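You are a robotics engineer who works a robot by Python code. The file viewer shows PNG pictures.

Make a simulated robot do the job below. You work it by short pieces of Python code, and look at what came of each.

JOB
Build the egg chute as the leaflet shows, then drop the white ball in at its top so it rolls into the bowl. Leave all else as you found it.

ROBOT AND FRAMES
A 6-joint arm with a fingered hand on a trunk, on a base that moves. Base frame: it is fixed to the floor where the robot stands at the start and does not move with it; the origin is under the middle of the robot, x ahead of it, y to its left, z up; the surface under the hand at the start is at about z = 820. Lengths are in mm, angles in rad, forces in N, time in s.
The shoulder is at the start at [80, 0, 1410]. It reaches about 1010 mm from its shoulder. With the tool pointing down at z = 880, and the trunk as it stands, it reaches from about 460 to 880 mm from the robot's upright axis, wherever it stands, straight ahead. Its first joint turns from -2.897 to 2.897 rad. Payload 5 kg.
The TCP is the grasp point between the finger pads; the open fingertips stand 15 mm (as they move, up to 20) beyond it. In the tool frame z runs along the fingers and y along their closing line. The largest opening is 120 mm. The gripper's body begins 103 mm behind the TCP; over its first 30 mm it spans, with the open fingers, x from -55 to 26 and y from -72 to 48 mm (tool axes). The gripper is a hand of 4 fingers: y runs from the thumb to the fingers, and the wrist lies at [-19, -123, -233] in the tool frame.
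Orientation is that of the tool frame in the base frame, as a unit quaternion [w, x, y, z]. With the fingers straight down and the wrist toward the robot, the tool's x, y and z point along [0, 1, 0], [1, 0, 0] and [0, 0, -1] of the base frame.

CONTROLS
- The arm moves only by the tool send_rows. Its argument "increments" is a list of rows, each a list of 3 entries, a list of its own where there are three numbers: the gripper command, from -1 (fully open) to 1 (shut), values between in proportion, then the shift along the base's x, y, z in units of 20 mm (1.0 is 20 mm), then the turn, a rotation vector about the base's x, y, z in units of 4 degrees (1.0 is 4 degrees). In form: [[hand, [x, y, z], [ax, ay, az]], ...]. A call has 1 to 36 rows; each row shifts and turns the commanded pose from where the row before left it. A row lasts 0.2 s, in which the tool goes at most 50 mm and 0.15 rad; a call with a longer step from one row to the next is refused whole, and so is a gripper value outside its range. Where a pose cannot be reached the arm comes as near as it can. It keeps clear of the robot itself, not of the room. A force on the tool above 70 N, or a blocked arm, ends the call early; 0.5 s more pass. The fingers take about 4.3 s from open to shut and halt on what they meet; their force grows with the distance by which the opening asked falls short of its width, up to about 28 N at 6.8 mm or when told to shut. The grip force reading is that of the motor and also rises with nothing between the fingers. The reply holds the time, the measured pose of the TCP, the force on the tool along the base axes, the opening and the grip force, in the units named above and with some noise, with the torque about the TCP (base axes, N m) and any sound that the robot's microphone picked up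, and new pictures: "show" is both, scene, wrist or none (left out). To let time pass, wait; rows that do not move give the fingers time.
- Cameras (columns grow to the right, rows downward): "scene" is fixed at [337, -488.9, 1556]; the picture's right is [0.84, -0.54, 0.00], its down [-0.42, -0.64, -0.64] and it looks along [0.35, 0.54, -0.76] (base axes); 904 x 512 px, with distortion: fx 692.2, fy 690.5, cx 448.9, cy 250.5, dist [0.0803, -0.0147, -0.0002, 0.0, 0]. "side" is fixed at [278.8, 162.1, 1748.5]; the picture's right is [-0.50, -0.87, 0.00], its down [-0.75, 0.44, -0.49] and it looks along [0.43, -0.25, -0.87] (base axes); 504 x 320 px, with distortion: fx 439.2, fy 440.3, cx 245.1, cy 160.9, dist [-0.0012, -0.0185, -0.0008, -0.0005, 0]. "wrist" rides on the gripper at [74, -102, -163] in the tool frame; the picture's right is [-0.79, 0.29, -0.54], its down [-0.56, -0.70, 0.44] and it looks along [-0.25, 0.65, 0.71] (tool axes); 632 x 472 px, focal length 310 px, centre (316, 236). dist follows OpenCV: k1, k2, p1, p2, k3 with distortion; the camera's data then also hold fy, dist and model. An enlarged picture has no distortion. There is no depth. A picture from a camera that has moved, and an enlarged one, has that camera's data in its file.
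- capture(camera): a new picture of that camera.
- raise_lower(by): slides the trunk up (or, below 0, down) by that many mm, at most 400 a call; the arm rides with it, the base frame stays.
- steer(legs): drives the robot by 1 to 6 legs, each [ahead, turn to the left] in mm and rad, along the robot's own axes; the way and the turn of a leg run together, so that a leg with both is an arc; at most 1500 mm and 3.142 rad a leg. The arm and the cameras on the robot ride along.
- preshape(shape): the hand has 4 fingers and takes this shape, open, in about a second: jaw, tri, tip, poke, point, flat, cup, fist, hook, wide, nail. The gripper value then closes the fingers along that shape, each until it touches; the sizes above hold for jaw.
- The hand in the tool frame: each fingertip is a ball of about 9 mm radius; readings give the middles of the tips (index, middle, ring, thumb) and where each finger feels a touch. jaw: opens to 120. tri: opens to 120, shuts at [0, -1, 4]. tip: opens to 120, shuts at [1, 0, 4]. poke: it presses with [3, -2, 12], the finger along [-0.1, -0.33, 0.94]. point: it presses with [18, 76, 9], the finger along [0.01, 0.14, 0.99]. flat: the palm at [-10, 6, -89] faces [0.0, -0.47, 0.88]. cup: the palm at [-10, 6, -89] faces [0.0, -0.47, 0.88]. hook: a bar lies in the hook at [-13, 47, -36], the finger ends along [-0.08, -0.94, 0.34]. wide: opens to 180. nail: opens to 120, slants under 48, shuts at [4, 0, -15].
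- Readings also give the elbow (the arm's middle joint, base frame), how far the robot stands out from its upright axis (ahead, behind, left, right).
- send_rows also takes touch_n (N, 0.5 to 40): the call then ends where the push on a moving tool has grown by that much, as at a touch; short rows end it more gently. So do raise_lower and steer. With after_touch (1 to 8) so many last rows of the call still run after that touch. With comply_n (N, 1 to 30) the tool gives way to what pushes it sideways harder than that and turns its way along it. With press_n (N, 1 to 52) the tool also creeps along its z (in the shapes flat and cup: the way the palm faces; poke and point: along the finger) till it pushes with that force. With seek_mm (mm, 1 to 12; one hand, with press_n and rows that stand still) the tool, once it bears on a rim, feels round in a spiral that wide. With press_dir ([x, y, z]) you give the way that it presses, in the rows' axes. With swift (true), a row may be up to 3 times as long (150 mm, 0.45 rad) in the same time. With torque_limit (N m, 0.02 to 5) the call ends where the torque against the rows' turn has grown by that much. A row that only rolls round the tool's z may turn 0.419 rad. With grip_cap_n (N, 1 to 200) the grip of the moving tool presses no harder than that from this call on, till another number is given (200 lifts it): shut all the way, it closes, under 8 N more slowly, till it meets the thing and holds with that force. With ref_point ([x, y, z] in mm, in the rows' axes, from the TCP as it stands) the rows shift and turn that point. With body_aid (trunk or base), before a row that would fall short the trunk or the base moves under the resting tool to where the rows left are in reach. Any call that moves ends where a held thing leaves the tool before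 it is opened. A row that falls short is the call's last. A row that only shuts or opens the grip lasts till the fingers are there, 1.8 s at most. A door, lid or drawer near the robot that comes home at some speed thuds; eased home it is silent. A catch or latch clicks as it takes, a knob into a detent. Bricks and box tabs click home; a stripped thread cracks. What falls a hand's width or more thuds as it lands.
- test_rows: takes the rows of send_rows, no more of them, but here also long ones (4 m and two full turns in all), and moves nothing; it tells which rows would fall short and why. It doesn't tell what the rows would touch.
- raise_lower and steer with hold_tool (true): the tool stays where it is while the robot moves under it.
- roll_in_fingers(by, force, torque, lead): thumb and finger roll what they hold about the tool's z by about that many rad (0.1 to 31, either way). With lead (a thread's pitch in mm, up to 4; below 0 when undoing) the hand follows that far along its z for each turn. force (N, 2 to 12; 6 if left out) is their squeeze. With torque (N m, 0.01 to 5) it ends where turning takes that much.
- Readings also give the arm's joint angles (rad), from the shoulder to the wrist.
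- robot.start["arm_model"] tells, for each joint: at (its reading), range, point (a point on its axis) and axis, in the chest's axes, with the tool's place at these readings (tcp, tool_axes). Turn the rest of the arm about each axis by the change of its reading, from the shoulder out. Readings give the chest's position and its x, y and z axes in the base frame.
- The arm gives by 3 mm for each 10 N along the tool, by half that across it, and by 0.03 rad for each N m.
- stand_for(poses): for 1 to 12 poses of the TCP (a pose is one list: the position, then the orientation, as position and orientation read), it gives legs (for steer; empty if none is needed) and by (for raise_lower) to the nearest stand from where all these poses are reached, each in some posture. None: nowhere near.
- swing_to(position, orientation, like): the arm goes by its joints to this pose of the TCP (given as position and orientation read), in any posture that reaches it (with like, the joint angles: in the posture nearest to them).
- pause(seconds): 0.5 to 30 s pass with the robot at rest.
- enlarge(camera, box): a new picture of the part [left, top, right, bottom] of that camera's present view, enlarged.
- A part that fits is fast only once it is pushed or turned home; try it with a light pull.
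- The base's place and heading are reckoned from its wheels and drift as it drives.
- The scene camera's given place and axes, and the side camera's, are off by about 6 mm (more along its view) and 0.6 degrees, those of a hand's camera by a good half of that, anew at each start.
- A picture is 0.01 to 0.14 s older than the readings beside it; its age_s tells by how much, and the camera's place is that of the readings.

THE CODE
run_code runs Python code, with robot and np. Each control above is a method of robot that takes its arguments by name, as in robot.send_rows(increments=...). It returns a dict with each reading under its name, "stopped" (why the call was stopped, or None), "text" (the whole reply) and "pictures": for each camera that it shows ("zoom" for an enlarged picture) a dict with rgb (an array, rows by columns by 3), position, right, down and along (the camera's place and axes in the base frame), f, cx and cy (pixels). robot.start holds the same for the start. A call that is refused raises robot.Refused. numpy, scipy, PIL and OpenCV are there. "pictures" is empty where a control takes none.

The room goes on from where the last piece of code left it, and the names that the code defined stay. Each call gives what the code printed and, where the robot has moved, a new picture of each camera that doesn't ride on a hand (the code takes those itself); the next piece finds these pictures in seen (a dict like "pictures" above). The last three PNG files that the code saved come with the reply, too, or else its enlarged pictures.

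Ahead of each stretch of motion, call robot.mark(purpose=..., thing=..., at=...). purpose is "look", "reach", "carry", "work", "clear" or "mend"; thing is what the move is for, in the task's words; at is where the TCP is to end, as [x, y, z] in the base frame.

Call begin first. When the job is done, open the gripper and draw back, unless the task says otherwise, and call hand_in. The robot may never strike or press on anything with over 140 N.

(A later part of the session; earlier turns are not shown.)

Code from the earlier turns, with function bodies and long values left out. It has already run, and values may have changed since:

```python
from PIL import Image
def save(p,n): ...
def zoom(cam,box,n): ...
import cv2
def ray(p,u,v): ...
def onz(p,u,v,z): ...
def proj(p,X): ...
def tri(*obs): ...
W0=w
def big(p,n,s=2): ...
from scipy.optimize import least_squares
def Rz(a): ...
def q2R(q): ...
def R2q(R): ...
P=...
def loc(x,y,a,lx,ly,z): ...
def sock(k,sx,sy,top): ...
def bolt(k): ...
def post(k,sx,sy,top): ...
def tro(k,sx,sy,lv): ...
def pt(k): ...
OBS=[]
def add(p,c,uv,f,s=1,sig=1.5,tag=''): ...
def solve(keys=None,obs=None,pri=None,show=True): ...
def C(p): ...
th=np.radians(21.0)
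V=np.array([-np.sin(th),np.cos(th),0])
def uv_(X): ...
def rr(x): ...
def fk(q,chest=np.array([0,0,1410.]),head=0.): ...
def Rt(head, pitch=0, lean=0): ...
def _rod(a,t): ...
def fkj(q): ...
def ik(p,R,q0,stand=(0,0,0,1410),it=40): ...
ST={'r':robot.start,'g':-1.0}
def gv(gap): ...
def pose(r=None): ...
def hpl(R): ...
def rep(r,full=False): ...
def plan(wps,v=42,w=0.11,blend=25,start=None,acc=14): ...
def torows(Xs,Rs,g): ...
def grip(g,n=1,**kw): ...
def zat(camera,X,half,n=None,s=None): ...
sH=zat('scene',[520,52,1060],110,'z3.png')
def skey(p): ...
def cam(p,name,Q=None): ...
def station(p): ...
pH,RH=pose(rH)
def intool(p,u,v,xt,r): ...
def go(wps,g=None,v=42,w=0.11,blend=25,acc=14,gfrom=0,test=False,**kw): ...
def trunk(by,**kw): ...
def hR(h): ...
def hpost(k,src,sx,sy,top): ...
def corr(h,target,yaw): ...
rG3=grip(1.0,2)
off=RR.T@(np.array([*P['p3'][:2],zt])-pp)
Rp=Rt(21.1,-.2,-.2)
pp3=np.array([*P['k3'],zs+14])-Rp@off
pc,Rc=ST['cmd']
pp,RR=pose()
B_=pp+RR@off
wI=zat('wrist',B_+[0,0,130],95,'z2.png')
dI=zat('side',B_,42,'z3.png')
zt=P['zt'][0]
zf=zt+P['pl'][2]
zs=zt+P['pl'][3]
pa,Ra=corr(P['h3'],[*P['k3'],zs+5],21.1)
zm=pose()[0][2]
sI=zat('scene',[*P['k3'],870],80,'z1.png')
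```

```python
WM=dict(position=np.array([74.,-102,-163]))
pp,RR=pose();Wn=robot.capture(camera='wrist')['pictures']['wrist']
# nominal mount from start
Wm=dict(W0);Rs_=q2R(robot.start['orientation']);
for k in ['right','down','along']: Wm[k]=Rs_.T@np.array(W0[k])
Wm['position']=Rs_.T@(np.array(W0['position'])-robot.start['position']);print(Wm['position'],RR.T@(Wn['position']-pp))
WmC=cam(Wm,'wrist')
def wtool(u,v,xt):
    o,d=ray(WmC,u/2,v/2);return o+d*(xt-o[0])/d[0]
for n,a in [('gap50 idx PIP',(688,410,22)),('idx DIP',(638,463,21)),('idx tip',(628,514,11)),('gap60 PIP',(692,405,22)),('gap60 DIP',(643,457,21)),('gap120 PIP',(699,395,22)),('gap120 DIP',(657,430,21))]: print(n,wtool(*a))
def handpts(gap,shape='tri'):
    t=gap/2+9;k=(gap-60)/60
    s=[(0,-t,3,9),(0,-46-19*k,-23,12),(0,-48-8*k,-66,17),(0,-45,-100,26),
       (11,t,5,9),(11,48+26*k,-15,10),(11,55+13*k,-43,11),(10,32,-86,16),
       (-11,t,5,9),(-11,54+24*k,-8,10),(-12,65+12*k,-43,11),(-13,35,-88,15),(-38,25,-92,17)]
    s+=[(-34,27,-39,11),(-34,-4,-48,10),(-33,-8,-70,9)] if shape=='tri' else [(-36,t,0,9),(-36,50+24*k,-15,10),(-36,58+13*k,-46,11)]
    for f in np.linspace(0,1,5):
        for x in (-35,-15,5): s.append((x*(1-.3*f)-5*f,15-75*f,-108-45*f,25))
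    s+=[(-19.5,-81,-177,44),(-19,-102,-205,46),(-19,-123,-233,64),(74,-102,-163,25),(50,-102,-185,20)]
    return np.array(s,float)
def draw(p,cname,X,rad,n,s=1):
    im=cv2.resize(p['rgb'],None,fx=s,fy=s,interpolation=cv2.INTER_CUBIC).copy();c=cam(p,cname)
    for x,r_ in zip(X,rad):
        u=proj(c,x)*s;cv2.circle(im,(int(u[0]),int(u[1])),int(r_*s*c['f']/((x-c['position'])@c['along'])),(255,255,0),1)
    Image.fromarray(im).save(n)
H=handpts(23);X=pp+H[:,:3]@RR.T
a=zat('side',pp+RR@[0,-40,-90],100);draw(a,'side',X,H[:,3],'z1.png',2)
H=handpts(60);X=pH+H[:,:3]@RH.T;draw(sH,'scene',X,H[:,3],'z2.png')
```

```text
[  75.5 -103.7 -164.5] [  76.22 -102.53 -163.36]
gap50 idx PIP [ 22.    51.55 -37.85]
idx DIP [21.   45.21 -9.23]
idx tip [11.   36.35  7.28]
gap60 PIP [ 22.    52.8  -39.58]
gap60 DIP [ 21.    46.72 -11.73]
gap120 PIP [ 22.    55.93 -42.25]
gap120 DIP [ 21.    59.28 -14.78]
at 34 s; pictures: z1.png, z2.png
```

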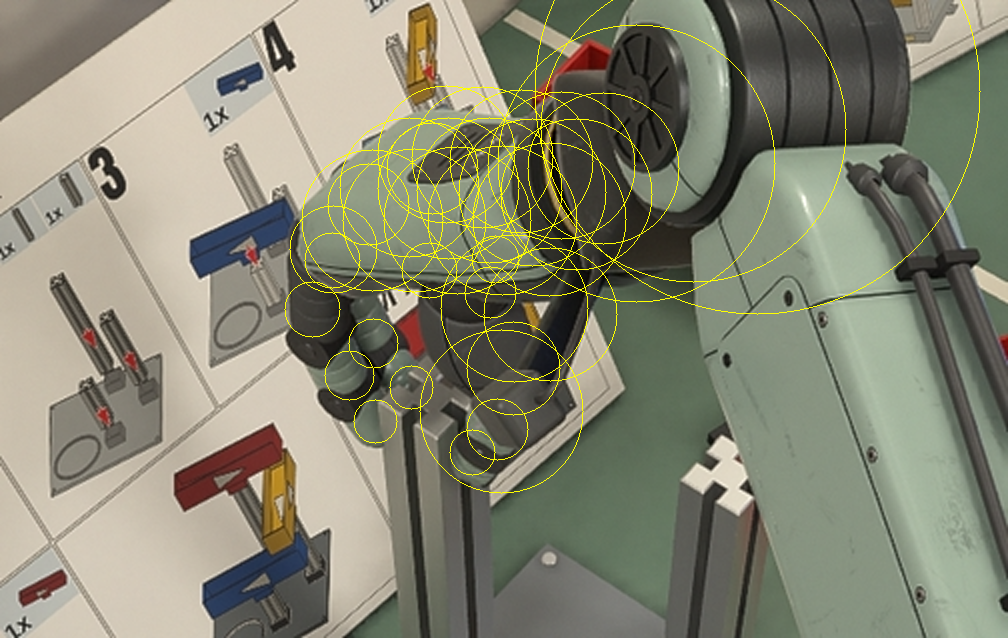

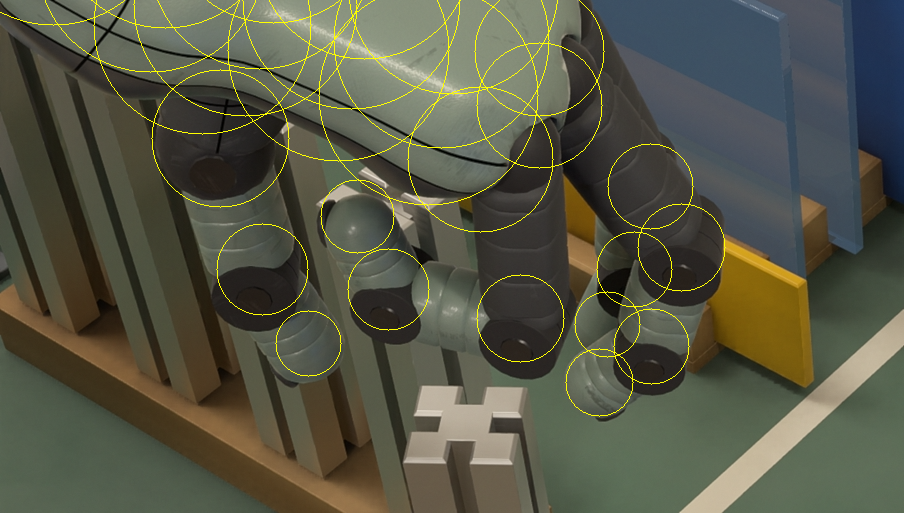

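```python
def handpts(gap,shape='tri'):
    t=gap/2+9;k=(gap-60)/60
    s=[(0,-t,3,9),(0,-46-19*k,-23,13),(0,-48-8*k,-66,17),(0,-45,-100,26),
       (11,t,5,10),(11,47+11*k,-11,11),(11,53+5*k,-39,12),(10,32,-86,16),
       (-11,t,5,10),(-11,54+13*k,-8,11),(-12,65+5*k,-43,12),(-13,35,-88,15),(-38,25,-92,17)]
    s+=[(-35,27,-39,13),(-35,-4,-48,12),(-33,-8,-70,10)] if shape=='tri' else [(-36,t,0,10),(-36,50+13*k,-15,11),(-36,56+6*k,-46,12)]
    for f in np.linspace(0,1,5):
        for x in (-35,-15,5): s.append((x*(1-.3*f)-5*f,15-75*f,-108-45*f,25))
    s+=[(-19.5,-81,-177,44),(-19,-102,-205,46),(-19,-123,-233,66),(74,-102,-163,25),(50,-102,-185,20)]
    return np.array(s,float)
def box(c,R,h): return (np.array(c,float),np.array(R,float),np.array(h,float))
def sdb(b,X):
    q=np.abs((X-b[0])@b[1])-b[2];return np.linalg.norm(np.maximum(q,0),axis=1)+np.minimum(q.max(1),0)
RU=Rz(th)
def ubox(u0,u1,v0,v1,z0,z1): return box(RU@np.array([(u0+u1)/2,(v0+v1)/2,(z0+z1)/2]),RU,[(u1-u0)/2,(v1-v0)/2,(z1-z0)/2])
def slab(a,b,along):
    a=np.array(a,float);b=np.array(b,float);e2=along/np.linalg.norm(along);e1=b-a;L=np.linalg.norm(e1);e1=e1-e2*(e1@e2);e1/=np.linalg.norm(e1)
    return box((a+b)/2+along/2,np.array([e1,e2,np.cross(e1,e2)]).T,[L/2,np.linalg.norm(along)/2+1,3])
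al=np.array([121.6,-404.8,0])
def tbox(x,y,a,z0): return box([x,y,z0+45.5],Rz(np.radians(a)),[113,26.3,23.6])
OB={'wall':ubox(968,1200,-2000,2000,0,2500),'table':ubox(415,968,-1600,600,780,zt),'leafF':slab([772,150,821],P['leafTL'],al),'leafB':slab([956,202,821],P['leafTL'],al),
 'bpanel':ubox(802,810,-81,104,zt,957),'cpanel':ubox(733,775,-52,75,zt,958),'rack':ubox(552,588,-52,170,zt,985),
 'bowl':ubox(439,583,-323,-179,zt,925),'t2':box([*P['k2'],zt+93.5],RU,[15,15,93.5]),'t3':box([*P['k3'],zt+127.5],RU,[15,15,127.5]),
 'Y':tbox(*P['Y'][:3],zt),'B':tbox(*P['B'][:3],zt),'R':tbox(*P['R'][:3],zt)}
def clear(p,R,gap,pts=None,held=None,skip=(),shape='tri'):
    H=handpts(gap,shape)
    if held is not None: H=np.r_[H,held]
    X=np.array(p)+H[:,:3]@R.T;r_=H[:,3]
    if pts is not None:
        A=[pts[3]]+[pts[4]+(pts[5]-pts[4])*f for f in np.linspace(-.15,1,7)]+[pts[1]+(pts[3]-pts[1])*f for f in np.linspace(0,1,6)]
        X=np.r_[X,A];r_=np.r_[r_,[82],np.linspace(65,52,7),[75]*6]
    return {k:(round(float((d:=sdb(b,X)-r_).min())),int(d.argmin())) for k,b in OB.items() if k not in skip}
def short(d,lim=45): return {k:v for k,v in d.items() if v[0]<lim}
qn=np.array(ST['r']['joint angles'])
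for pit in (0,4,8):
  for lean in (0,8,12,16):
    R_=Rt(-6.3,pit,lean);p_=np.array([*P['p1'][:2],zt+111-20])-R_@[0,0,4]
    q,e,m,pts=ik(p_,R_,qn,(0,0,0,1240));print(pit,lean,'e%.0f q4 %.2f'%(e,q[3]),short(clear(p_,R_,42,pts)))
```

```text
0 0 e0 q4 0.89 {'wall': (10, 10), 'leafF': (-4, 16), 'leafB': (13, 10), 'bpanel': (34, 2), 'rack': (10, 37)}
0 8 e0 q4 0.75 {'wall': (7, 10), 'leafF': (11, 16), 'leafB': (19, 10), 'bpanel': (38, 2), 'rack': (25, 37)}
0 12 e0 q4 0.67 {'wall': (5, 10), 'leafF': (18, 16), 'leafB': (22, 10), 'bpanel': (39, 1), 'rack': (36, 37)}
0 16 e0 q4 0.55 {'wall': (4, 10), 'leafF': (26, 16), 'leafB': (25, 9), 'bpanel': (40, 1)}
4 0 e0 q4 0.98 {'wall': (13, 6), 'leafF': (-1, 16), 'leafB': (14, 10), 'bpanel': (29, 2), 'rack': (-2, 37)}
4 8 e0 q4 0.87 {'wall': (10, 10), 'leafF': (14, 16), 'leafB': (20, 10), 'bpanel': (32, 2), 'rack': (7, 37)}
4 12 e0 q4 0.80 {'wall': (8, 10), 'leafF': (21, 16), 'leafB': (23, 10), 'bpanel': (34, 2), 'rack': (14, 37)}
4 16 e0 q4 0.71 {'wall': (7, 10), 'leafF': (28, 12), 'leafB': (25, 9), 'bpanel': (36, 2), 'rack': (23, 37)}
8 0 e0 q4 1.07 {'wall': (16, 6), 'leafF': (3, 12), 'leafB': (15, 10), 'bpanel': (23, 2), 'rack': (-9, 38)}
8 8 e0 q4 0.96 {'wall': (13, 6), 'leafF': (16, 12), 'leafB': (22, 10), 'bpanel': (27, 2), 'rack': (-4, 37)}
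8 12 e0 q4 0.90 {'wall': (11, 6), 'leafF': (23, 12), 'leafB': (25, 10), 'bpanel': (29, 2), 'rack': (0, 37)}
8 16 e0 q4 0.82 {'wall': (10, 6), 'leafF': (29, 12), 'leafB': (26, 9), 'bpanel': (31, 2), 'rack': (5, 37)}
at 34 s; pictures: none, as the robot has not moved
```

```python
def sim(wps,start,chest,gap,q=None,held=None,skip=(),stand=(0,0,0),lim=45,**kw):
    Xs,Rs=plan(wps,start=start,v=12,w=0.11*12/42,acc=12,**kw);q=np.array(ST['r']['joint angles']) if q is None else q
    best={};em=0;mm=9
    for i,(x,R) in enumerate(zip(Xs,Rs)):
        q,e,m,pts=ik(x,R,q,(*stand,chest));em=max(em,e);mm=min(mm,m)
        for k,v in clear(x,R,gap,pts,held,skip).items():
            if k not in best or v[0]<best[k][0]: best[k]=(v[0],v[1],round(i/(len(Xs)-1),2))
    print('err %.1f margin %.2f'%(em,mm),short(best,lim),'q',q);return q
def heldpost(p,R,c,L): 
    return np.array([[*(R.T@(np.array([c[0],c[1],zt+z])-p)),21] for z in np.linspace(15,L-15,6)])
R1=Rt(-6.3,4,9);p1=np.array([*P['p1'][:2],zt+111-21])-R1@[0,-1,4];print(p1)
pre1=p1+[-22,14,125];hov1=p1+[-3,2,48]
for ch in (1300,1320,1335):
    print('chest',ch)
    q=sim([(hov1,R1),(p1,R1)],(pre1,R1),ch,42,blend=8)
    Rk=Rt(21.1,4,9);pk=np.array([*P['k1'],zf+111-21])-Rk@[0,-1,4]
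    q=sim([(p1+[-3,3,60],R1),(p1+[-25,12,172],R1),([700,110,1082],Rt(8,4,9)),([pk[0]+5,pk[1]+10,1055],Rk),(pk+[0,0,80],Rk),(pk+[0,0,36],Rk)],(p1,R1),ch,24,q,heldpost(p1,R1,P['p1'],111),skip=('table',),blend=18)
    for pit in (16,20,24):
        RB=Rt(13,pit,0);pB=loc(*P['B'][:3],-14,1,zt+69-22)-RB@[0,0,4]
        q_,e,m,pts=ik(pB,RB,qn,(0,0,0,ch));print('   B',pit,'e%.0f q4 %.2f'%(e,q_[3]),short(clear(pB,RB,62,pts)))
pc,Rc=ST['cmd']
sim([([pc[0],pc[1],1135],Rc),([775,190,1135],Rt(2,3,6)),(pre1,R1)],ST['cmd'],1557,50,blend=20)
```

```text
[867.74 240.2  914.39]
chest 1300
err 0.2 margin 0.52 {'wall': (9, 10, 0.83), 'leafF': (15, 12, 0.83), 'leafB': (21, 10, 0.92), 'bpanel': (33, 2, 1.0)} q [-0.4   1.01  0.    0.74 -0.48 -1.19  0.51]
err 15.7 margin 0.00 {'wall': (10, 10, 0.0), 'leafF': (15, 16, 0.0), 'leafB': (21, 10, 0.0), 'bpanel': (30, 36, 0.32), 'bowl': (0, 36, 0.94)} q [ 0.42  0.37  0.    2.12  0.4  -1.83 -0.6 ]
   B 16 e0 q4 0.52 {'wall': (2, 10), 'table': (28, 0), 'rack': (24, 39), 'B': (1, 4)}
   B 20 e0 q4 0.61 {'wall': (5, 9), 'table': (25, 0), 'rack': (5, 39), 'Y': (42, 2), 'B': (1, 4)}
   B 24 e0 q4 0.67 {'wall': (7, 9), 'table': (23, 0), 'rack': (-8, 39), 'Y': (37, 2), 'B': (0, 4)}
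chest 1320
err 0.2 margin 0.55 {'wall': (9, 10, 0.83), 'leafF': (15, 12, 0.83), 'leafB': (21, 10, 0.92), 'bpanel': (33, 2, 1.0)} q [-0.4   1.    0.    0.69 -0.49 -1.14  0.54]
err 0.3 margin 0.00 {'wall': (10, 10, 0.0), 'leafF': (15, 16, 0.0), 'leafB': (21, 10, 0.0), 'bpanel': (30, 36, 0.32), 'bowl': (0, 36, 0.94)} q [ 0.42  0.34  0.    2.1   0.39 -1.78 -0.62]
   B 16 e0 q4 0.38 {'wall': (2, 10), 'table': (28, 0), 'rack': (41, 40), 'B': (1, 4)}
   B 20 e0 q4 0.50 {'wall': (5, 9), 'table': (25, 0), 'rack': (21, 39), 'Y': (42, 2), 'B': (1, 4)}
   B 24 e0 q4 0.57 {'wall': (7, 9), 'table': (23, 0), 'rack': (6, 39), 'Y': (37, 2), 'B': (0, 4)}
chest 1335
err 0.3 margin 0.58 {'wall': (9, 10, 0.83), 'leafF': (15, 12, 0.83), 'leafB': (21, 10, 0.92), 'bpanel': (33, 2, 1.0)} q [-0.4   1.    0.    0.65 -0.5  -1.1   0.56]
err 0.3 margin 0.04 {'wall': (10, 10, 0.0), 'leafF': (15, 16, 0.0), 'leafB': (21, 10, 0.0), 'bpanel': (30, 36, 0.32), 'bowl': (0, 36, 0.94)} q [ 0.42  0.31  0.    2.08  0.39 -1.74 -0.64]
   B 16 e2 q4 0.21 {'wall': (2, 10), 'table': (28, 0), 'B': (1, 4)}
   B 20 e0 q4 0.37 {'wall': (5, 9), 'table': (25, 0), 'rack': (33, 40), 'Y': (42, 2), 'B': (1, 4)}
   B 24 e0 q4 0.47 {'wall': (7, 9), 'table': (23, 0), 'rack': (15, 40), 'Y': (37, 2), 'B': (0, 4)}
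err 0.4 margin 0.17 {'wall': (24, 10, 1.0), 'leafF': (33, 9, 0.93), 'leafB': (37, 9, 0.93), 't3': (8, 0, 0.0)} q [-0.43  1.07  0.    0.21 -0.66 -0.81  0.84]
at 34 s; pictures: none, as the robot has not moved
```

```python
robot.mark(purpose='clear',thing='tall post',at=[761,-76,1135])
ST['g']=gv(48);r=robot.send_rows(increments=[[gv(48),[0,0,0],[0,0,0]]]);rep(r)
robot.mark(purpose='reach',thing='short post',at=[float(x) for x in p1])
pc,Rc=ST['cmd']
go([([pc[0],pc[1],1140],Rc),([775,140,1200],Rt(4,3,6)),([846,251,1212],R1)],blend=20,g=gv(42),gfrom=6)
sT3=zat('scene',[*P['k3'],1070],75);dT3=zat('side',[*P['k3'],1070],42)
trunk(-227)
print(ST['cmd'][0],ST['r']['elbow'])
W4=robot.capture(camera='wrist')['pictures']['wrist'];big(W4,'z1.png')
wS4=zat('wrist',[*P['p1'][:2],890],75,'z2.png');sS4=zat('scene',[*P['p1'][:2],950],110,'z3.png')
```

```text
t 37.0 p [ 762.7  -76.7 1057.4] hpl [20.61 -0.65  0.87] F [0.4, -0.3, -0.2] T [-0.01, 0.01, 0.04] gap 48.6 gf 0.0 stop None chest 1557.4
   mean force [-0.04, 0.09, -0.05]
   joints allow a turn about the tool's z of [2.094, -0.873]
t 40.3 p [ 847.1  250.4 1213.1] hpl [-6.24  4.26  9.36] F [-0.2, 0.2, -0.6] T [0.02, 0.04, -0.03] gap 40.4 gf 0.1 stop None chest 1557.4
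   joints allow a turn about the tool's z of [0.524, -1.222]
t 43.7 p [846.9 250.2 986.5] hpl [-6.24  4.33  9.27] F [0.3, -0.5, 0.3] T [-0.02, 0.04, 0.01] gap 40.4 gf 0.0 stop None chest 1331.1
[846.  251.  985.7] [407.3, 146.9, 1129.4]
at 44 s; pictures: scene, side, z1.png, z2.png, z3.png
```

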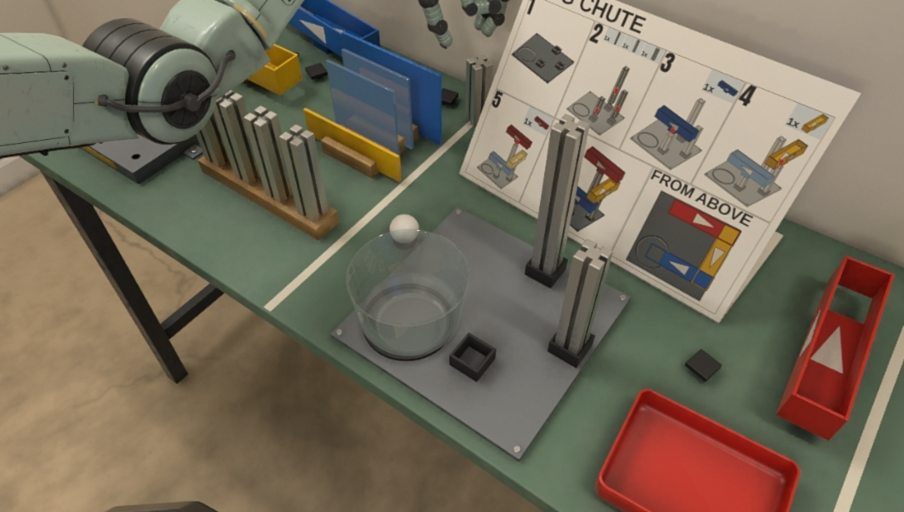

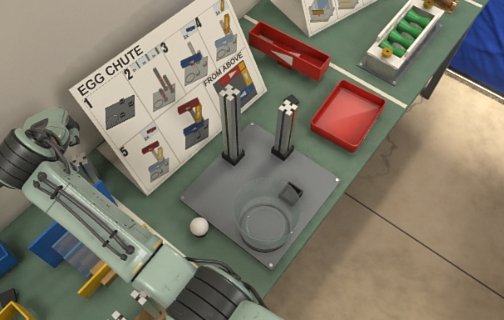

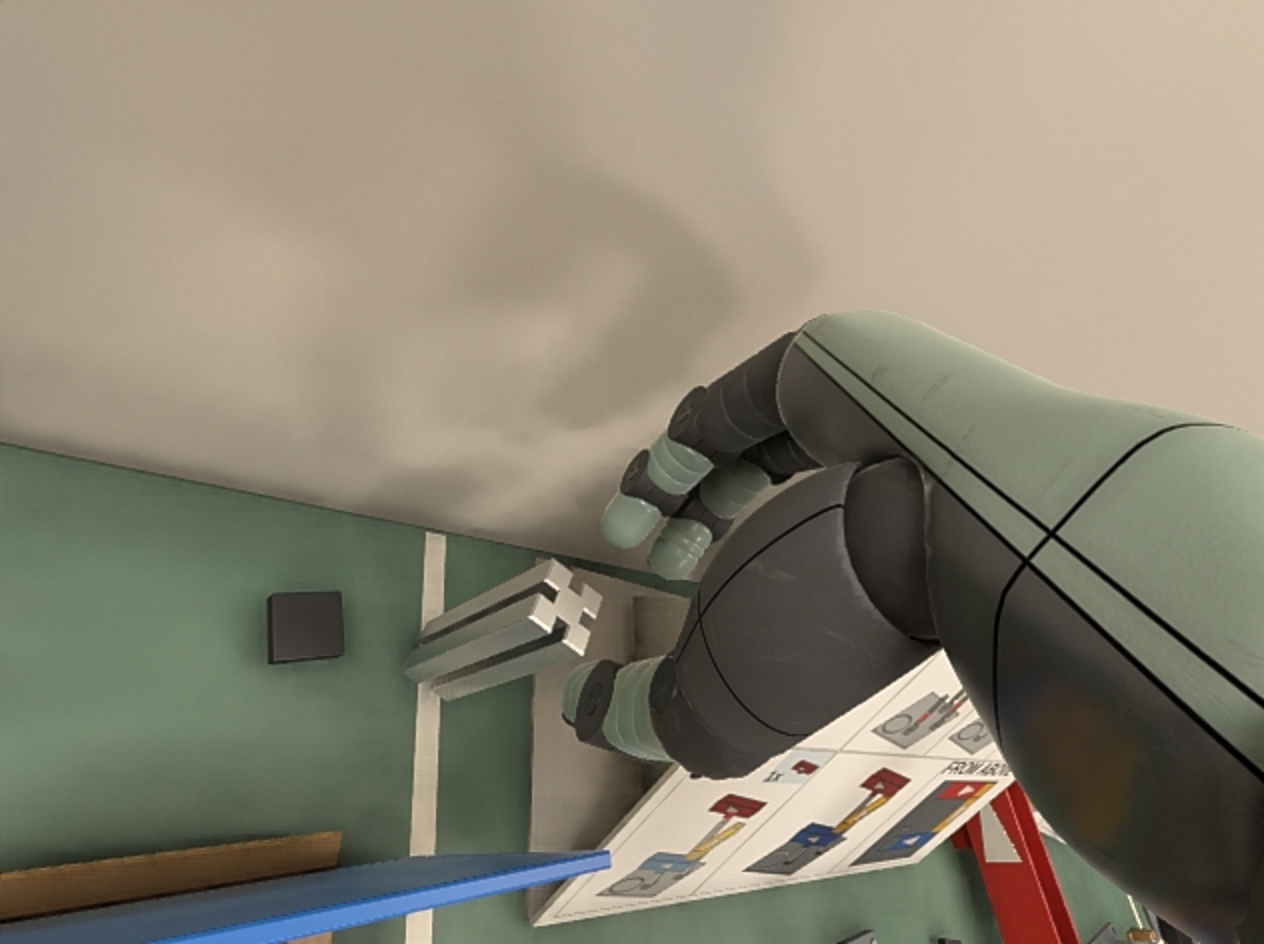

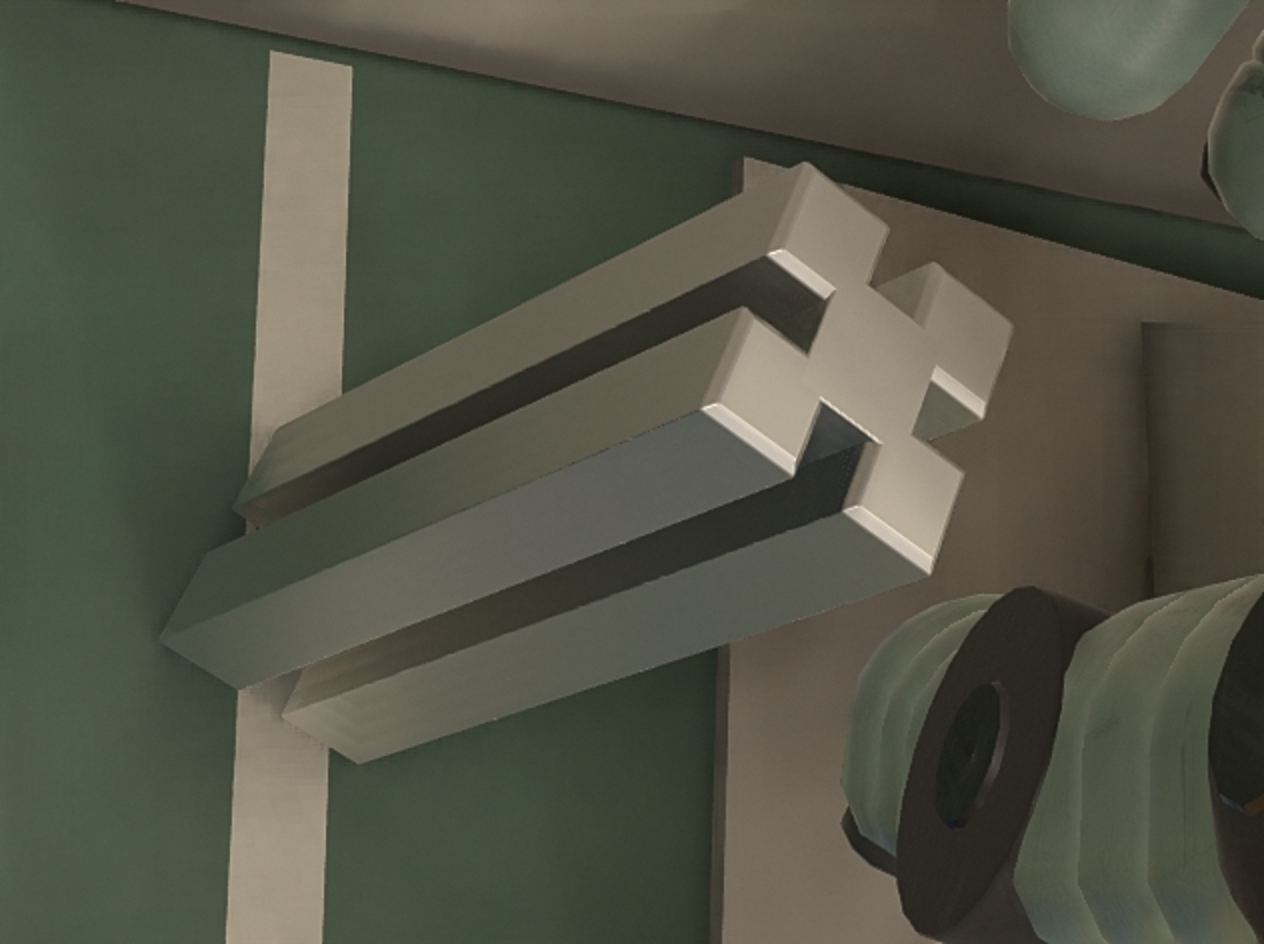

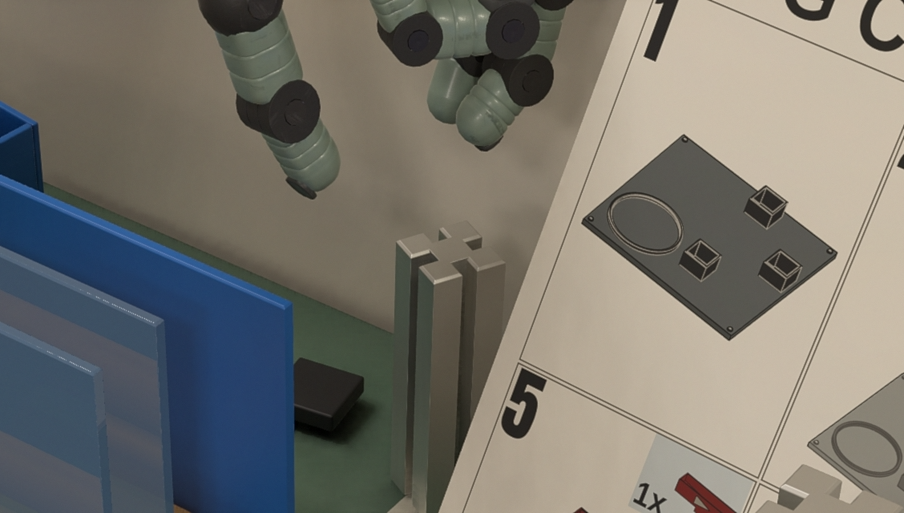

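```python
station(wS4)
for uv,sg in [((803,161),(1,1,1)),((1015,326),(1,-1,1)),((931,575),(-1,-1,1)),((699,408),(-1,1,1)),((276,429),(1,1,0)),((159,639),(-1,1,0)),((358,765),(-1,-1,0))]: add(wS4,'wrist',uv,post('p1',*sg),2,1.2,'p1w4')
solve(show=False)
for k in ['wrist','zt','p1',skey(wS4)]: print(k,P[k])
zt=P['zt'][0]
p1=np.array([*P['p1'][:2],zt+P['p1'][3]-21])-R1@[0,-1,4];print(p1)
tgt=p1+[-0.9,0.8,-0.5]
r=go([(tgt+[0,0,42],R1),(tgt,R1)],v=14,acc=7,blend=6,touch_n=6)
if r['stopped'] is None:
    rG1=grip(1.0,2)
wG=zat('wrist',[*P['p1'][:2],890],90,'z1.png');sG=zat('scene',[*P['p1'][:2],930],110,'z2.png')
```

```text
wrist [-0.7  -2.55 -2.86 -0.25  0.06 -0.27]
zt [820.28]
p1 [867.16 239.76  -6.31 111.06]
n7442_3628_11275 [ 0.01  0.52  0.11 -0.04 -0.01  0.01]
[867.95 240.3  914.35]
t 47.4 p [866.6 240.7 912.6] hpl [-6.24  4.33  9.27] F [-0.1, -0.8, 0.0] T [-0.01, -0.02, 0.03] gap 40.4 gf 0.0 stop None chest 1331.1
   joints allow a turn about the tool's z of [0.175, -0.873]
t 49.1 p [865.5 239.9 911.9] hpl [-6.24  4.33  9.27] F [0.8, -0.1, 0.4] T [-0.03, -0.03, 0.0] gap 24.3 gf 27.9 stop None chest 1331.1
   mean force [0.06, 0.05, 0.24]
   touch [[10.5, 16.4, 4.2], [-11.8, 16.5, 4.4], None, [0.1, -14.0, 2.8]]
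   joints allow a turn about the tool's z of [0.175, -0.873]
  tips [[10.9, 22.0, 4.8], [-12.2, 22.3, 3.8], [-33.5, -6.8, -73.9], [0.1, -21.8, 2.4]]
at 49 s; pictures: scene, side, z1.png, z2.png
```

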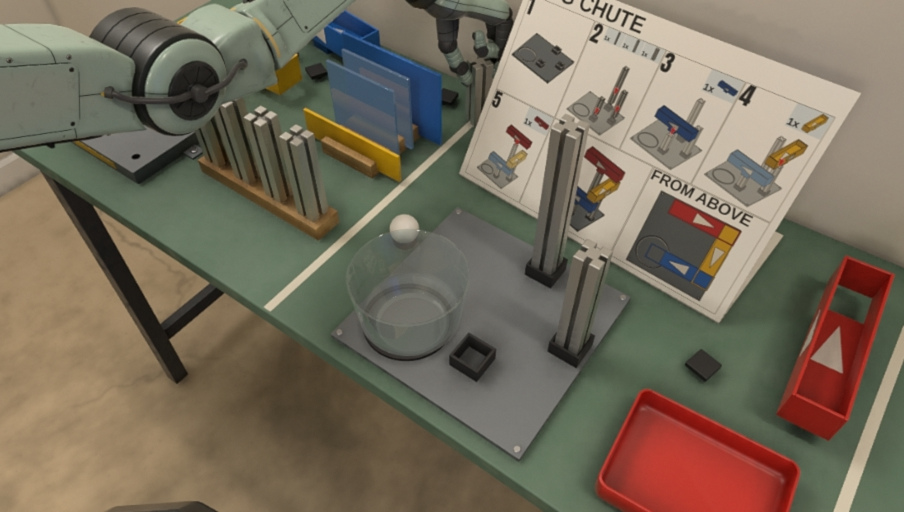

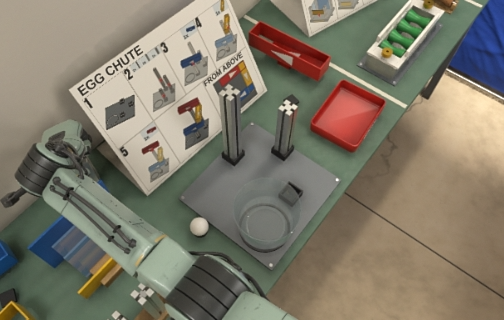

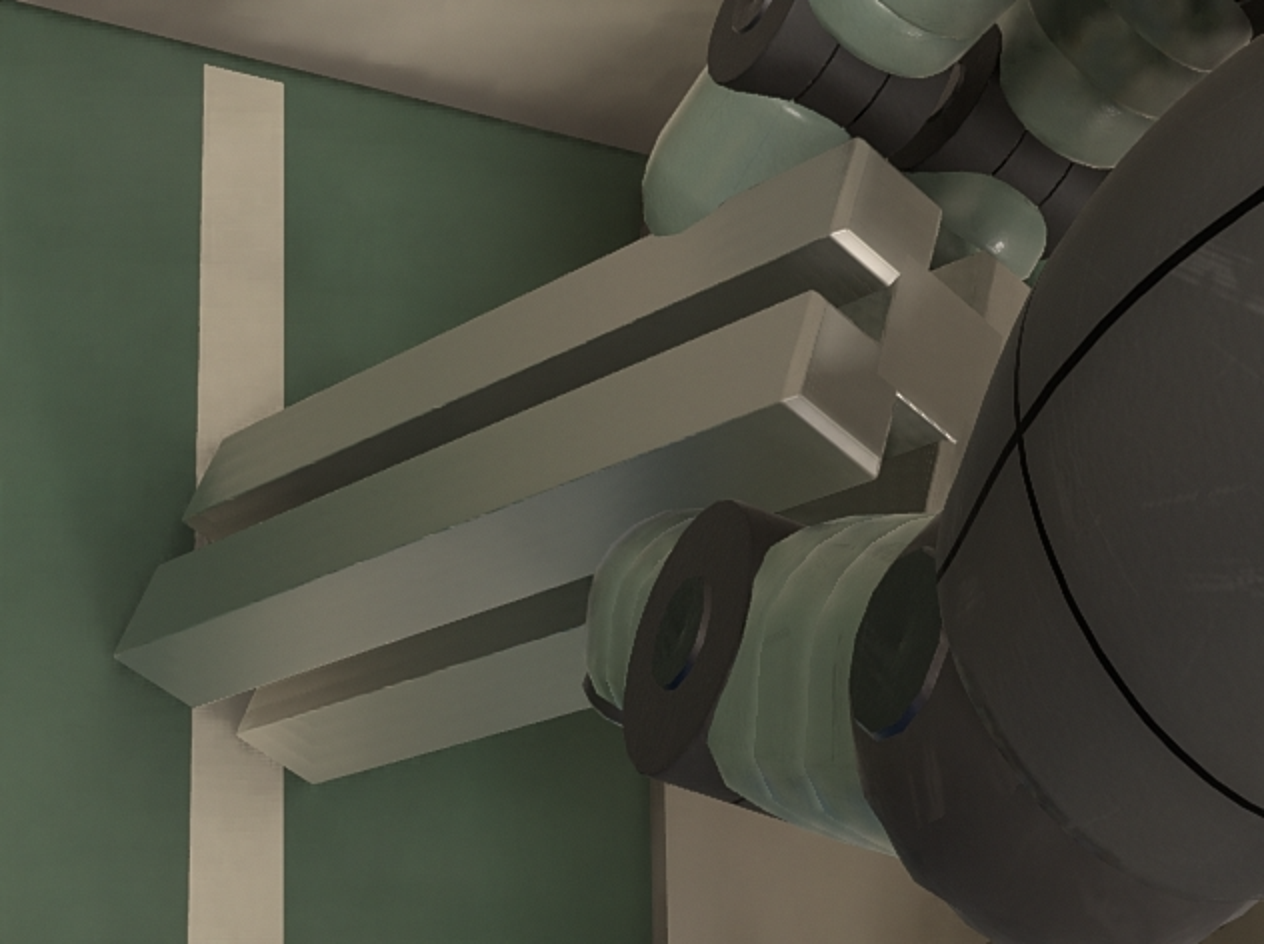

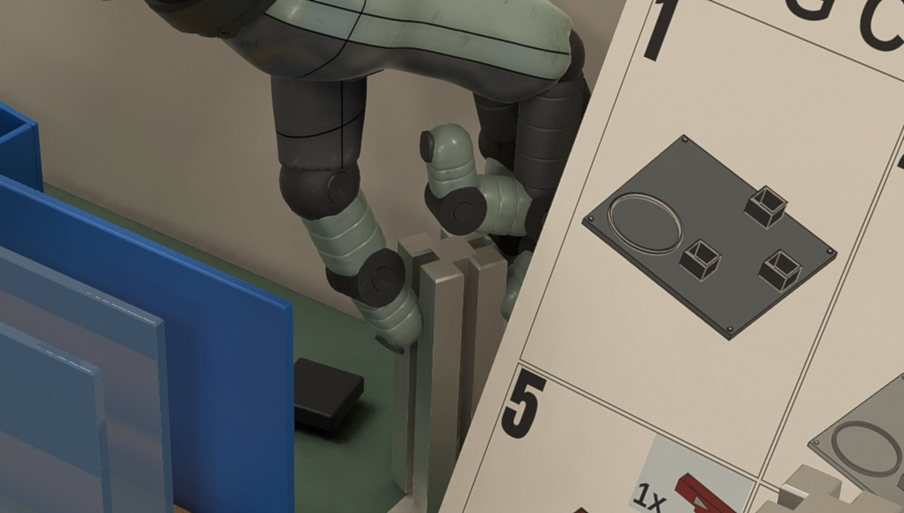

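```python
sBo=zat('scene',[567,-51,890],125,'z1.png');dBo=zat('side',[567,-51,890],66,'z2.png')
big(sT3,'z3.png',1)
```

```text
at 49 s; pictures: z1.png, z2.png, z3.png
```

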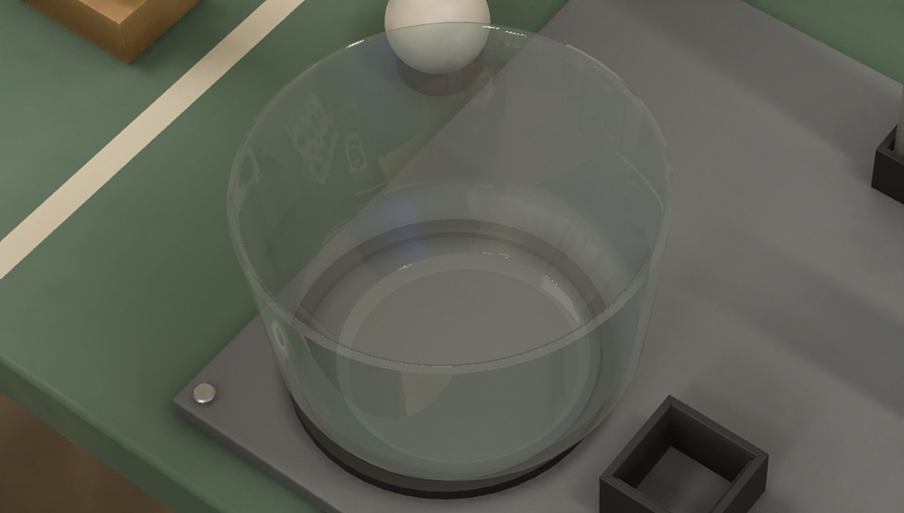

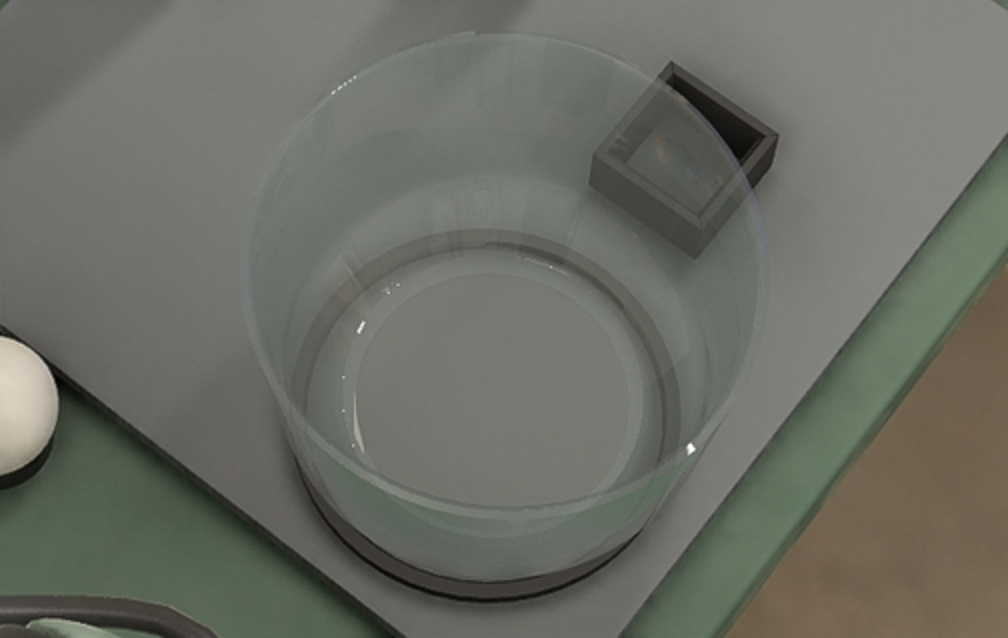

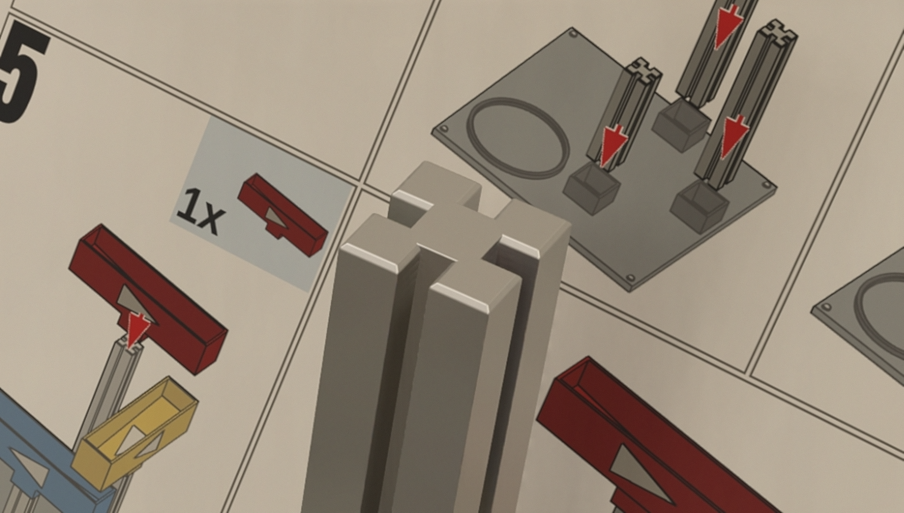

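```python
rimS=[(227,200),(355,42),(460,21),(580,49),(671,190),(450,369),(300,329),(600,321),(265,106)]
rimD=[(240,270),(342,84),(490,32),(690,98),(770,270),(692,453),(505,516),(330,457)]
def rr(x):
    return [np.linalg.norm(onz(C(sBo),*q,x[2])[:2]-x[:2])-x[3] for q in rimS]+[np.linalg.norm(onz(C(dBo),q[0]/2,q[1]/2,x[2])[:2]-x[:2])-x[3] for q in rimD]
s=least_squares(rr,[560,-50,910,72]);bowl=s.x;print('bowl',s.x,s.fun,uv_(np.array([*bowl[:2],0])-[*P['k1'],0]))
_sdb=sdb
def sdb(b,X):
    if isinstance(b[0],str):
        q=np.c_[np.linalg.norm(X[:,:2]-b[1][:2],axis=1)-b[1][3],X[:,2]-b[1][2]];return np.linalg.norm(np.maximum(q,0),axis=1)+np.minimum(q.max(1),0)
    return _sdb(b,X)
OB['bowl']=('cyl',bowl)
# pose of the short post in the hand
P['h1']=np.array([*P['p1'][:2],zt,-6.3,0,0]);n0=len(OBS)
for uv,sg in [((856,137),(1,1,1)),((782,401),(-1,1,1)),((224,438),(1,1,0)),((114,656),(-1,1,0)),((314,784),(-1,-1,0))]: add(wG,'wrist',uv,hpost('h1','p1',*sg),2,1.2,'h1')
for uv,sg in [((398,241),(-1,1,1)),((435,282),(-1,-1,1))]: add(sG,'scene',uv,hpost('h1','p1',*sg),1,2,'h1')
solve(['h1'],OBS[n0:],[lambda Q:(Q['h1'][2]-zt)/.5]);del OBS[n0:];h=P.pop('h1')
pp,RR=pose(rG1);dR=Rz(np.radians(21.1))@hR(h).T;Rk=dR@R1;pk=np.array([*P['k1'],zf])+dR@(pp-h[:3]);print(pk,hpl(Rk))
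off=RR.T@(h[:3]-pp)
held=np.array([[*(RR.T@(h[:3]+hR(h)@[sx*14,sy*14,z]-pp)),1] for sx in(-1,0,1) for sy in (-1,1) for z in np.linspace(1,110,8)])
pc=ST['cmd'][0]
wp1=[(pc+[-2,2,60],R1),(pc+[-28,12,178],R1),([700,100,1088],Rt(8,4,9)),(pk+[12,12,132],Rk),(pk-7*V+[0,0,112],Rk),(pk-4*V+[0,0,65],Rk),(pk-1*V+[0,0,36],Rk)]
q=sim(wp1,ST['cmd'],1331,24,None,held,skip=('table',),blend=12)
for g_ in (24,44): print(short(clear(pk,Rk,g_)))
```

```text
bowl [567.78 -51.47 926.84  70.46] [-0.02 -0.56  0.02  0.47 -0.47 -0.7  -0.29  0.1  -0.52  0.61 -0.84 -0.24  1.25  0.07  0.44 -0.4   1.07] [ 0.28 93.23  0.  ]
h1 [867.98 239.33 820.87  -6.22   0.06  -0.11] +- [0.22 0.24 0.33 0.39 0.13 0.14]
rms 0.4544577240055
[ 598.58 -139.07  919.01] [21.03  3.89  9.08]
err 0.3 margin 0.04 {'wall': (10, 10, 0.0), 'leafF': (16, 16, 0.0), 'leafB': (22, 10, 0.0), 'bpanel': (35, 2, 0.0), 'bowl': (8, 60, 1.0)} q [ 0.42  0.31  0.    2.08  0.39 -1.75 -0.64]
{'bowl': (4, 4)}
{'bowl': (7, 4)}
at 49 s; pictures: none, as the robot has not moved
```

```python
robot.mark(purpose='carry',thing='short post',at=[float(x) for x in pk])
go(wp1,blend=12,v=32,acc=7)
pp,RR=pose();B_=pp+RR@off;print(B_)
sI=zat('scene',B_+[0,0,10],80,'z1.png');wI=zat('wrist',B_+[0,0,40],105,'z2.png');dI=zat('side',B_,42,'z3.png')
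```

```text
t 55.1 p [ 597.3 -141.3  953.6] hpl [20.79  4.14  9.42] F [-0.2, 0.1, -1.2] T [0.0, -0.03, 0.01] gap 23.8 gf 28.3 stop None chest 1331.1
   touch [[10.6, 15.7, 4.5], [-11.0, 16.5, 3.7], None, [0.7, -13.6, 4.4]]
   joints allow a turn about the tool's z of [1.92, -0.524]
[ 599.57 -141.02  862.56]
at 55 s; pictures: scene, side, z1.png, z2.png, z3.png
```

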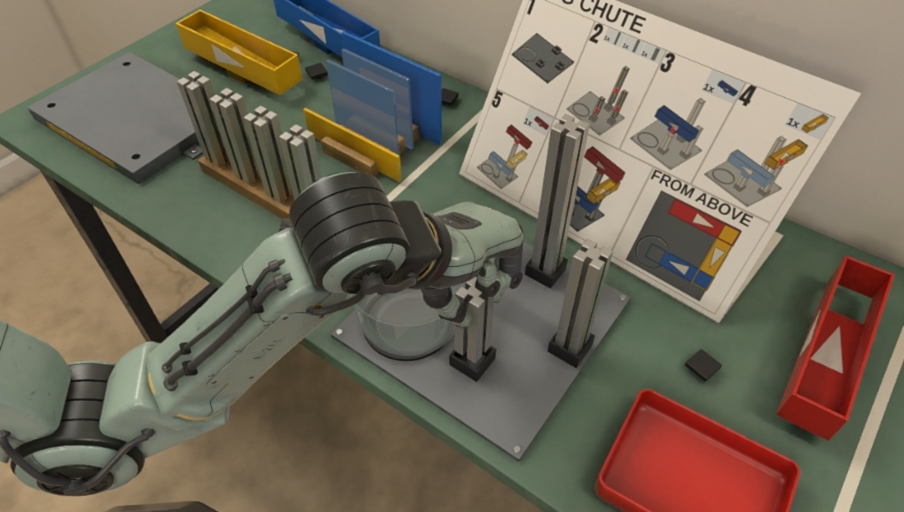

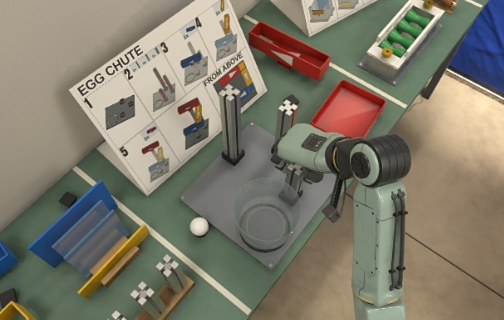

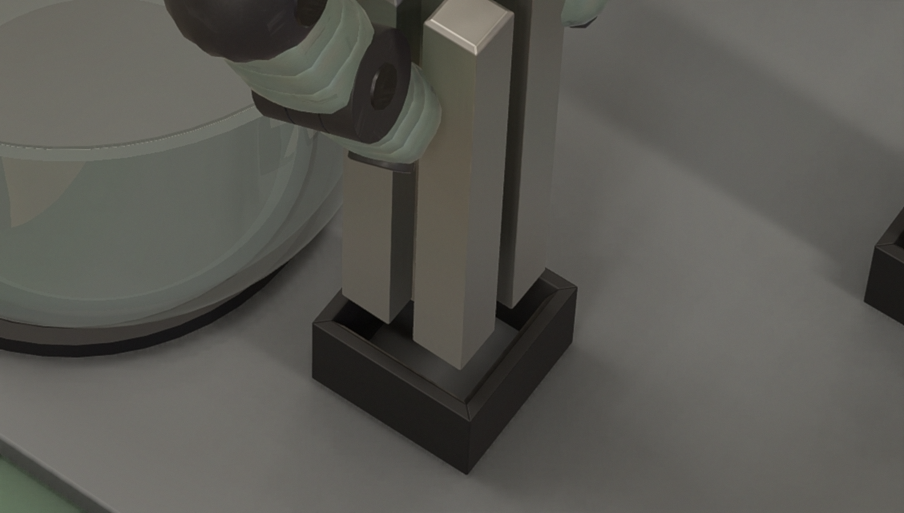

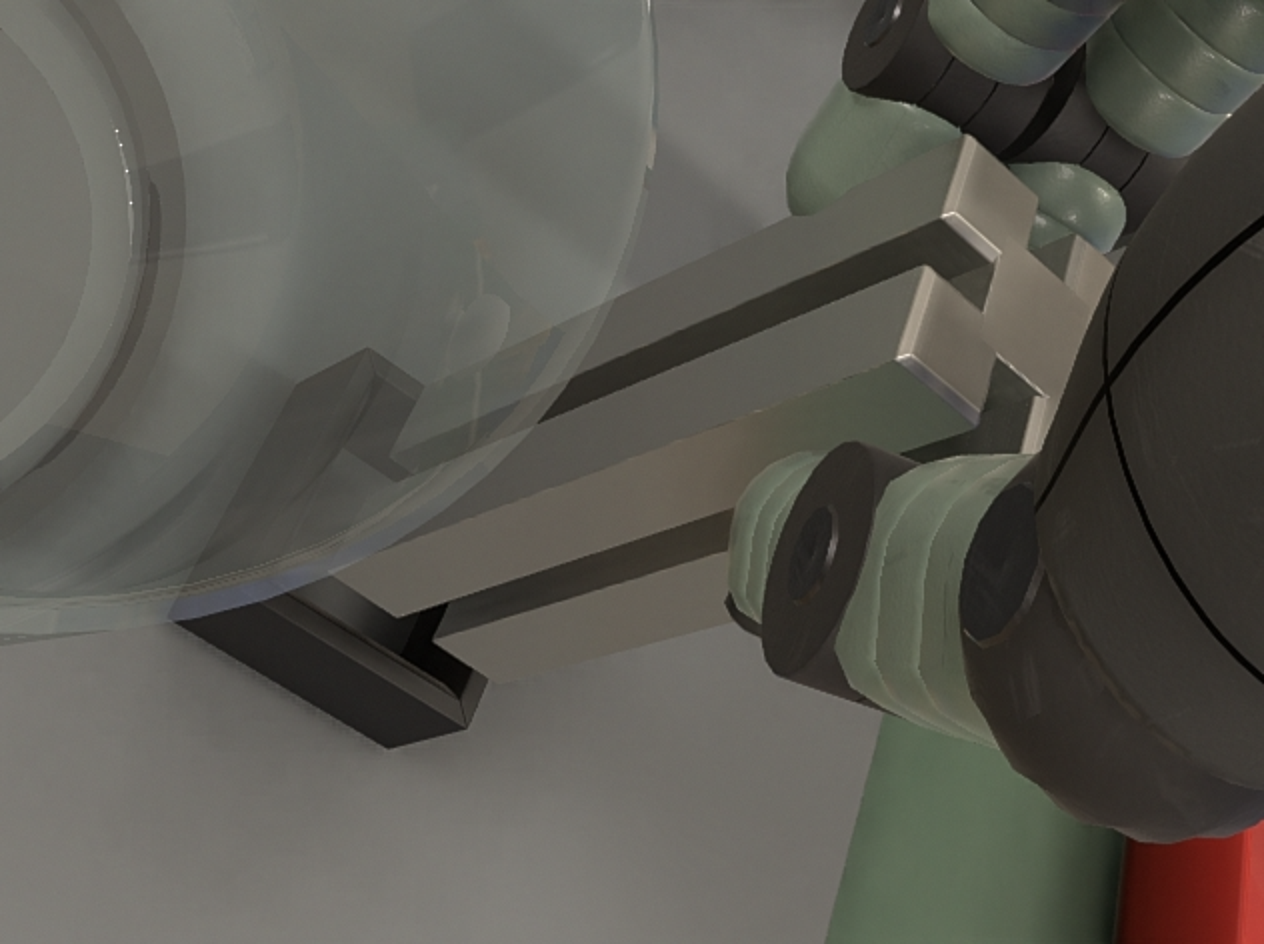

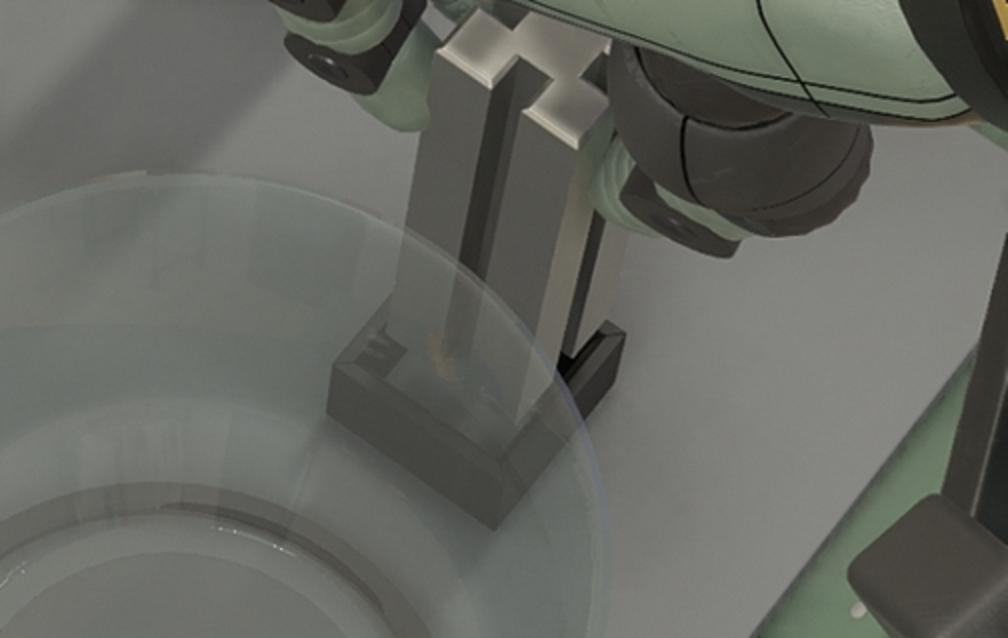

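```python
P['h1']=np.array([*B_,21,0,0]);station(wI)
for uv,sg in [((342,293),(-1,1,0)),((460,370),(-1,-1,0)),((546,268),(1,-1,0)),((476,56),(-1,-1,1))]: add(sI,'scene',uv,hpost('h1','p1',*sg),tag='h1')
for uv,sg in [((436,51),(1,1,1)),((577,150),(-1,1,1)),((386,332),(1,1,0)),((516,425),(-1,1,0))]: add(dI,'side',uv,hpost('h1','p1',*sg),2,1.2,'h1')
for uv,sg in [((965,133),(1,1,1)),((895,359),(-1,1,1)),((424,388),(1,1,0)),((500,687),(-1,-1,0))]: add(wI,'wrist',uv,hpost('h1','p1',*sg),2,1.2,'h1')
for uv,sg in [((367,347),(1,1,1)),((466,728),(-1,-1,1)),((171,620),(-1,1,0)),((389,748),(-1,-1,0)),((297,385),(1,1,0))]: add(wI,'wrist',uv,sock('k1',*sg),2,1,'k1w')
solve(show=False)
for k in ['wrist','zt','pl','k1','h1',skey(wI)]: print(k,P[k])
print('offset',P['h1'][:2]-P['k1'])
```

```text
wrist [-0.85 -2.56 -2.9  -0.24  0.06 -0.27]
zt [820.44]
pl [21.13 39.68  7.53 29.03  8.98]
k1 [ 601.06 -138.48]
h1 [ 599.13 -140.06  862.34   20.09    0.14   -0.4 ]
n4565_-870_10952 [-0.27  0.11 -0.12 -0.03 -0.03  0.04]
offset [-1.94 -1.58]
at 55 s; pictures: none, as the robot has not moved
```

```python
zt=P['zt'][0];zf=zt+P['pl'][2];zs=zt+P['pl'][3]
pa,Ra=corr(P['h1'],[*(P['k1']+[-0.2,-0.7]),zs+5],21.0);print(pa,hpl(Ra));zm=pose()[0][2]
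r=go([(pa,Ra),(pa+[0,0,zf-zs-5-3],Ra)],v=5,acc=5,blend=1,touch_n=9)
print('expected seat z',zm-(P['h1'][2]-zf))
sI=zat('scene',[*P['k1'],890],90,'z1.png');wI=zat('wrist',[*P['k1'],910],105,'z2.png')
```

```text
[ 601.32 -138.88  947.14] [21.94  3.47  9.07]
t 57.3 p [ 601.4 -138.1  920.8] hpl [21.63  4.1   9.71] F [-2.2, 0.6, 4.6] T [-0.03, 0.06, -0.02] gap 23.7 gf 28.0 stop None chest 1330.5
   touch [[11.1, 15.6, 3.0], [-11.2, 16.7, 3.9], None, [0.1, -13.8, 4.2]]
   joints allow a turn about the tool's z of [2.094, -0.698]
expected seat z 919.22677514825
at 57 s; pictures: scene, side, z1.png, z2.png
```

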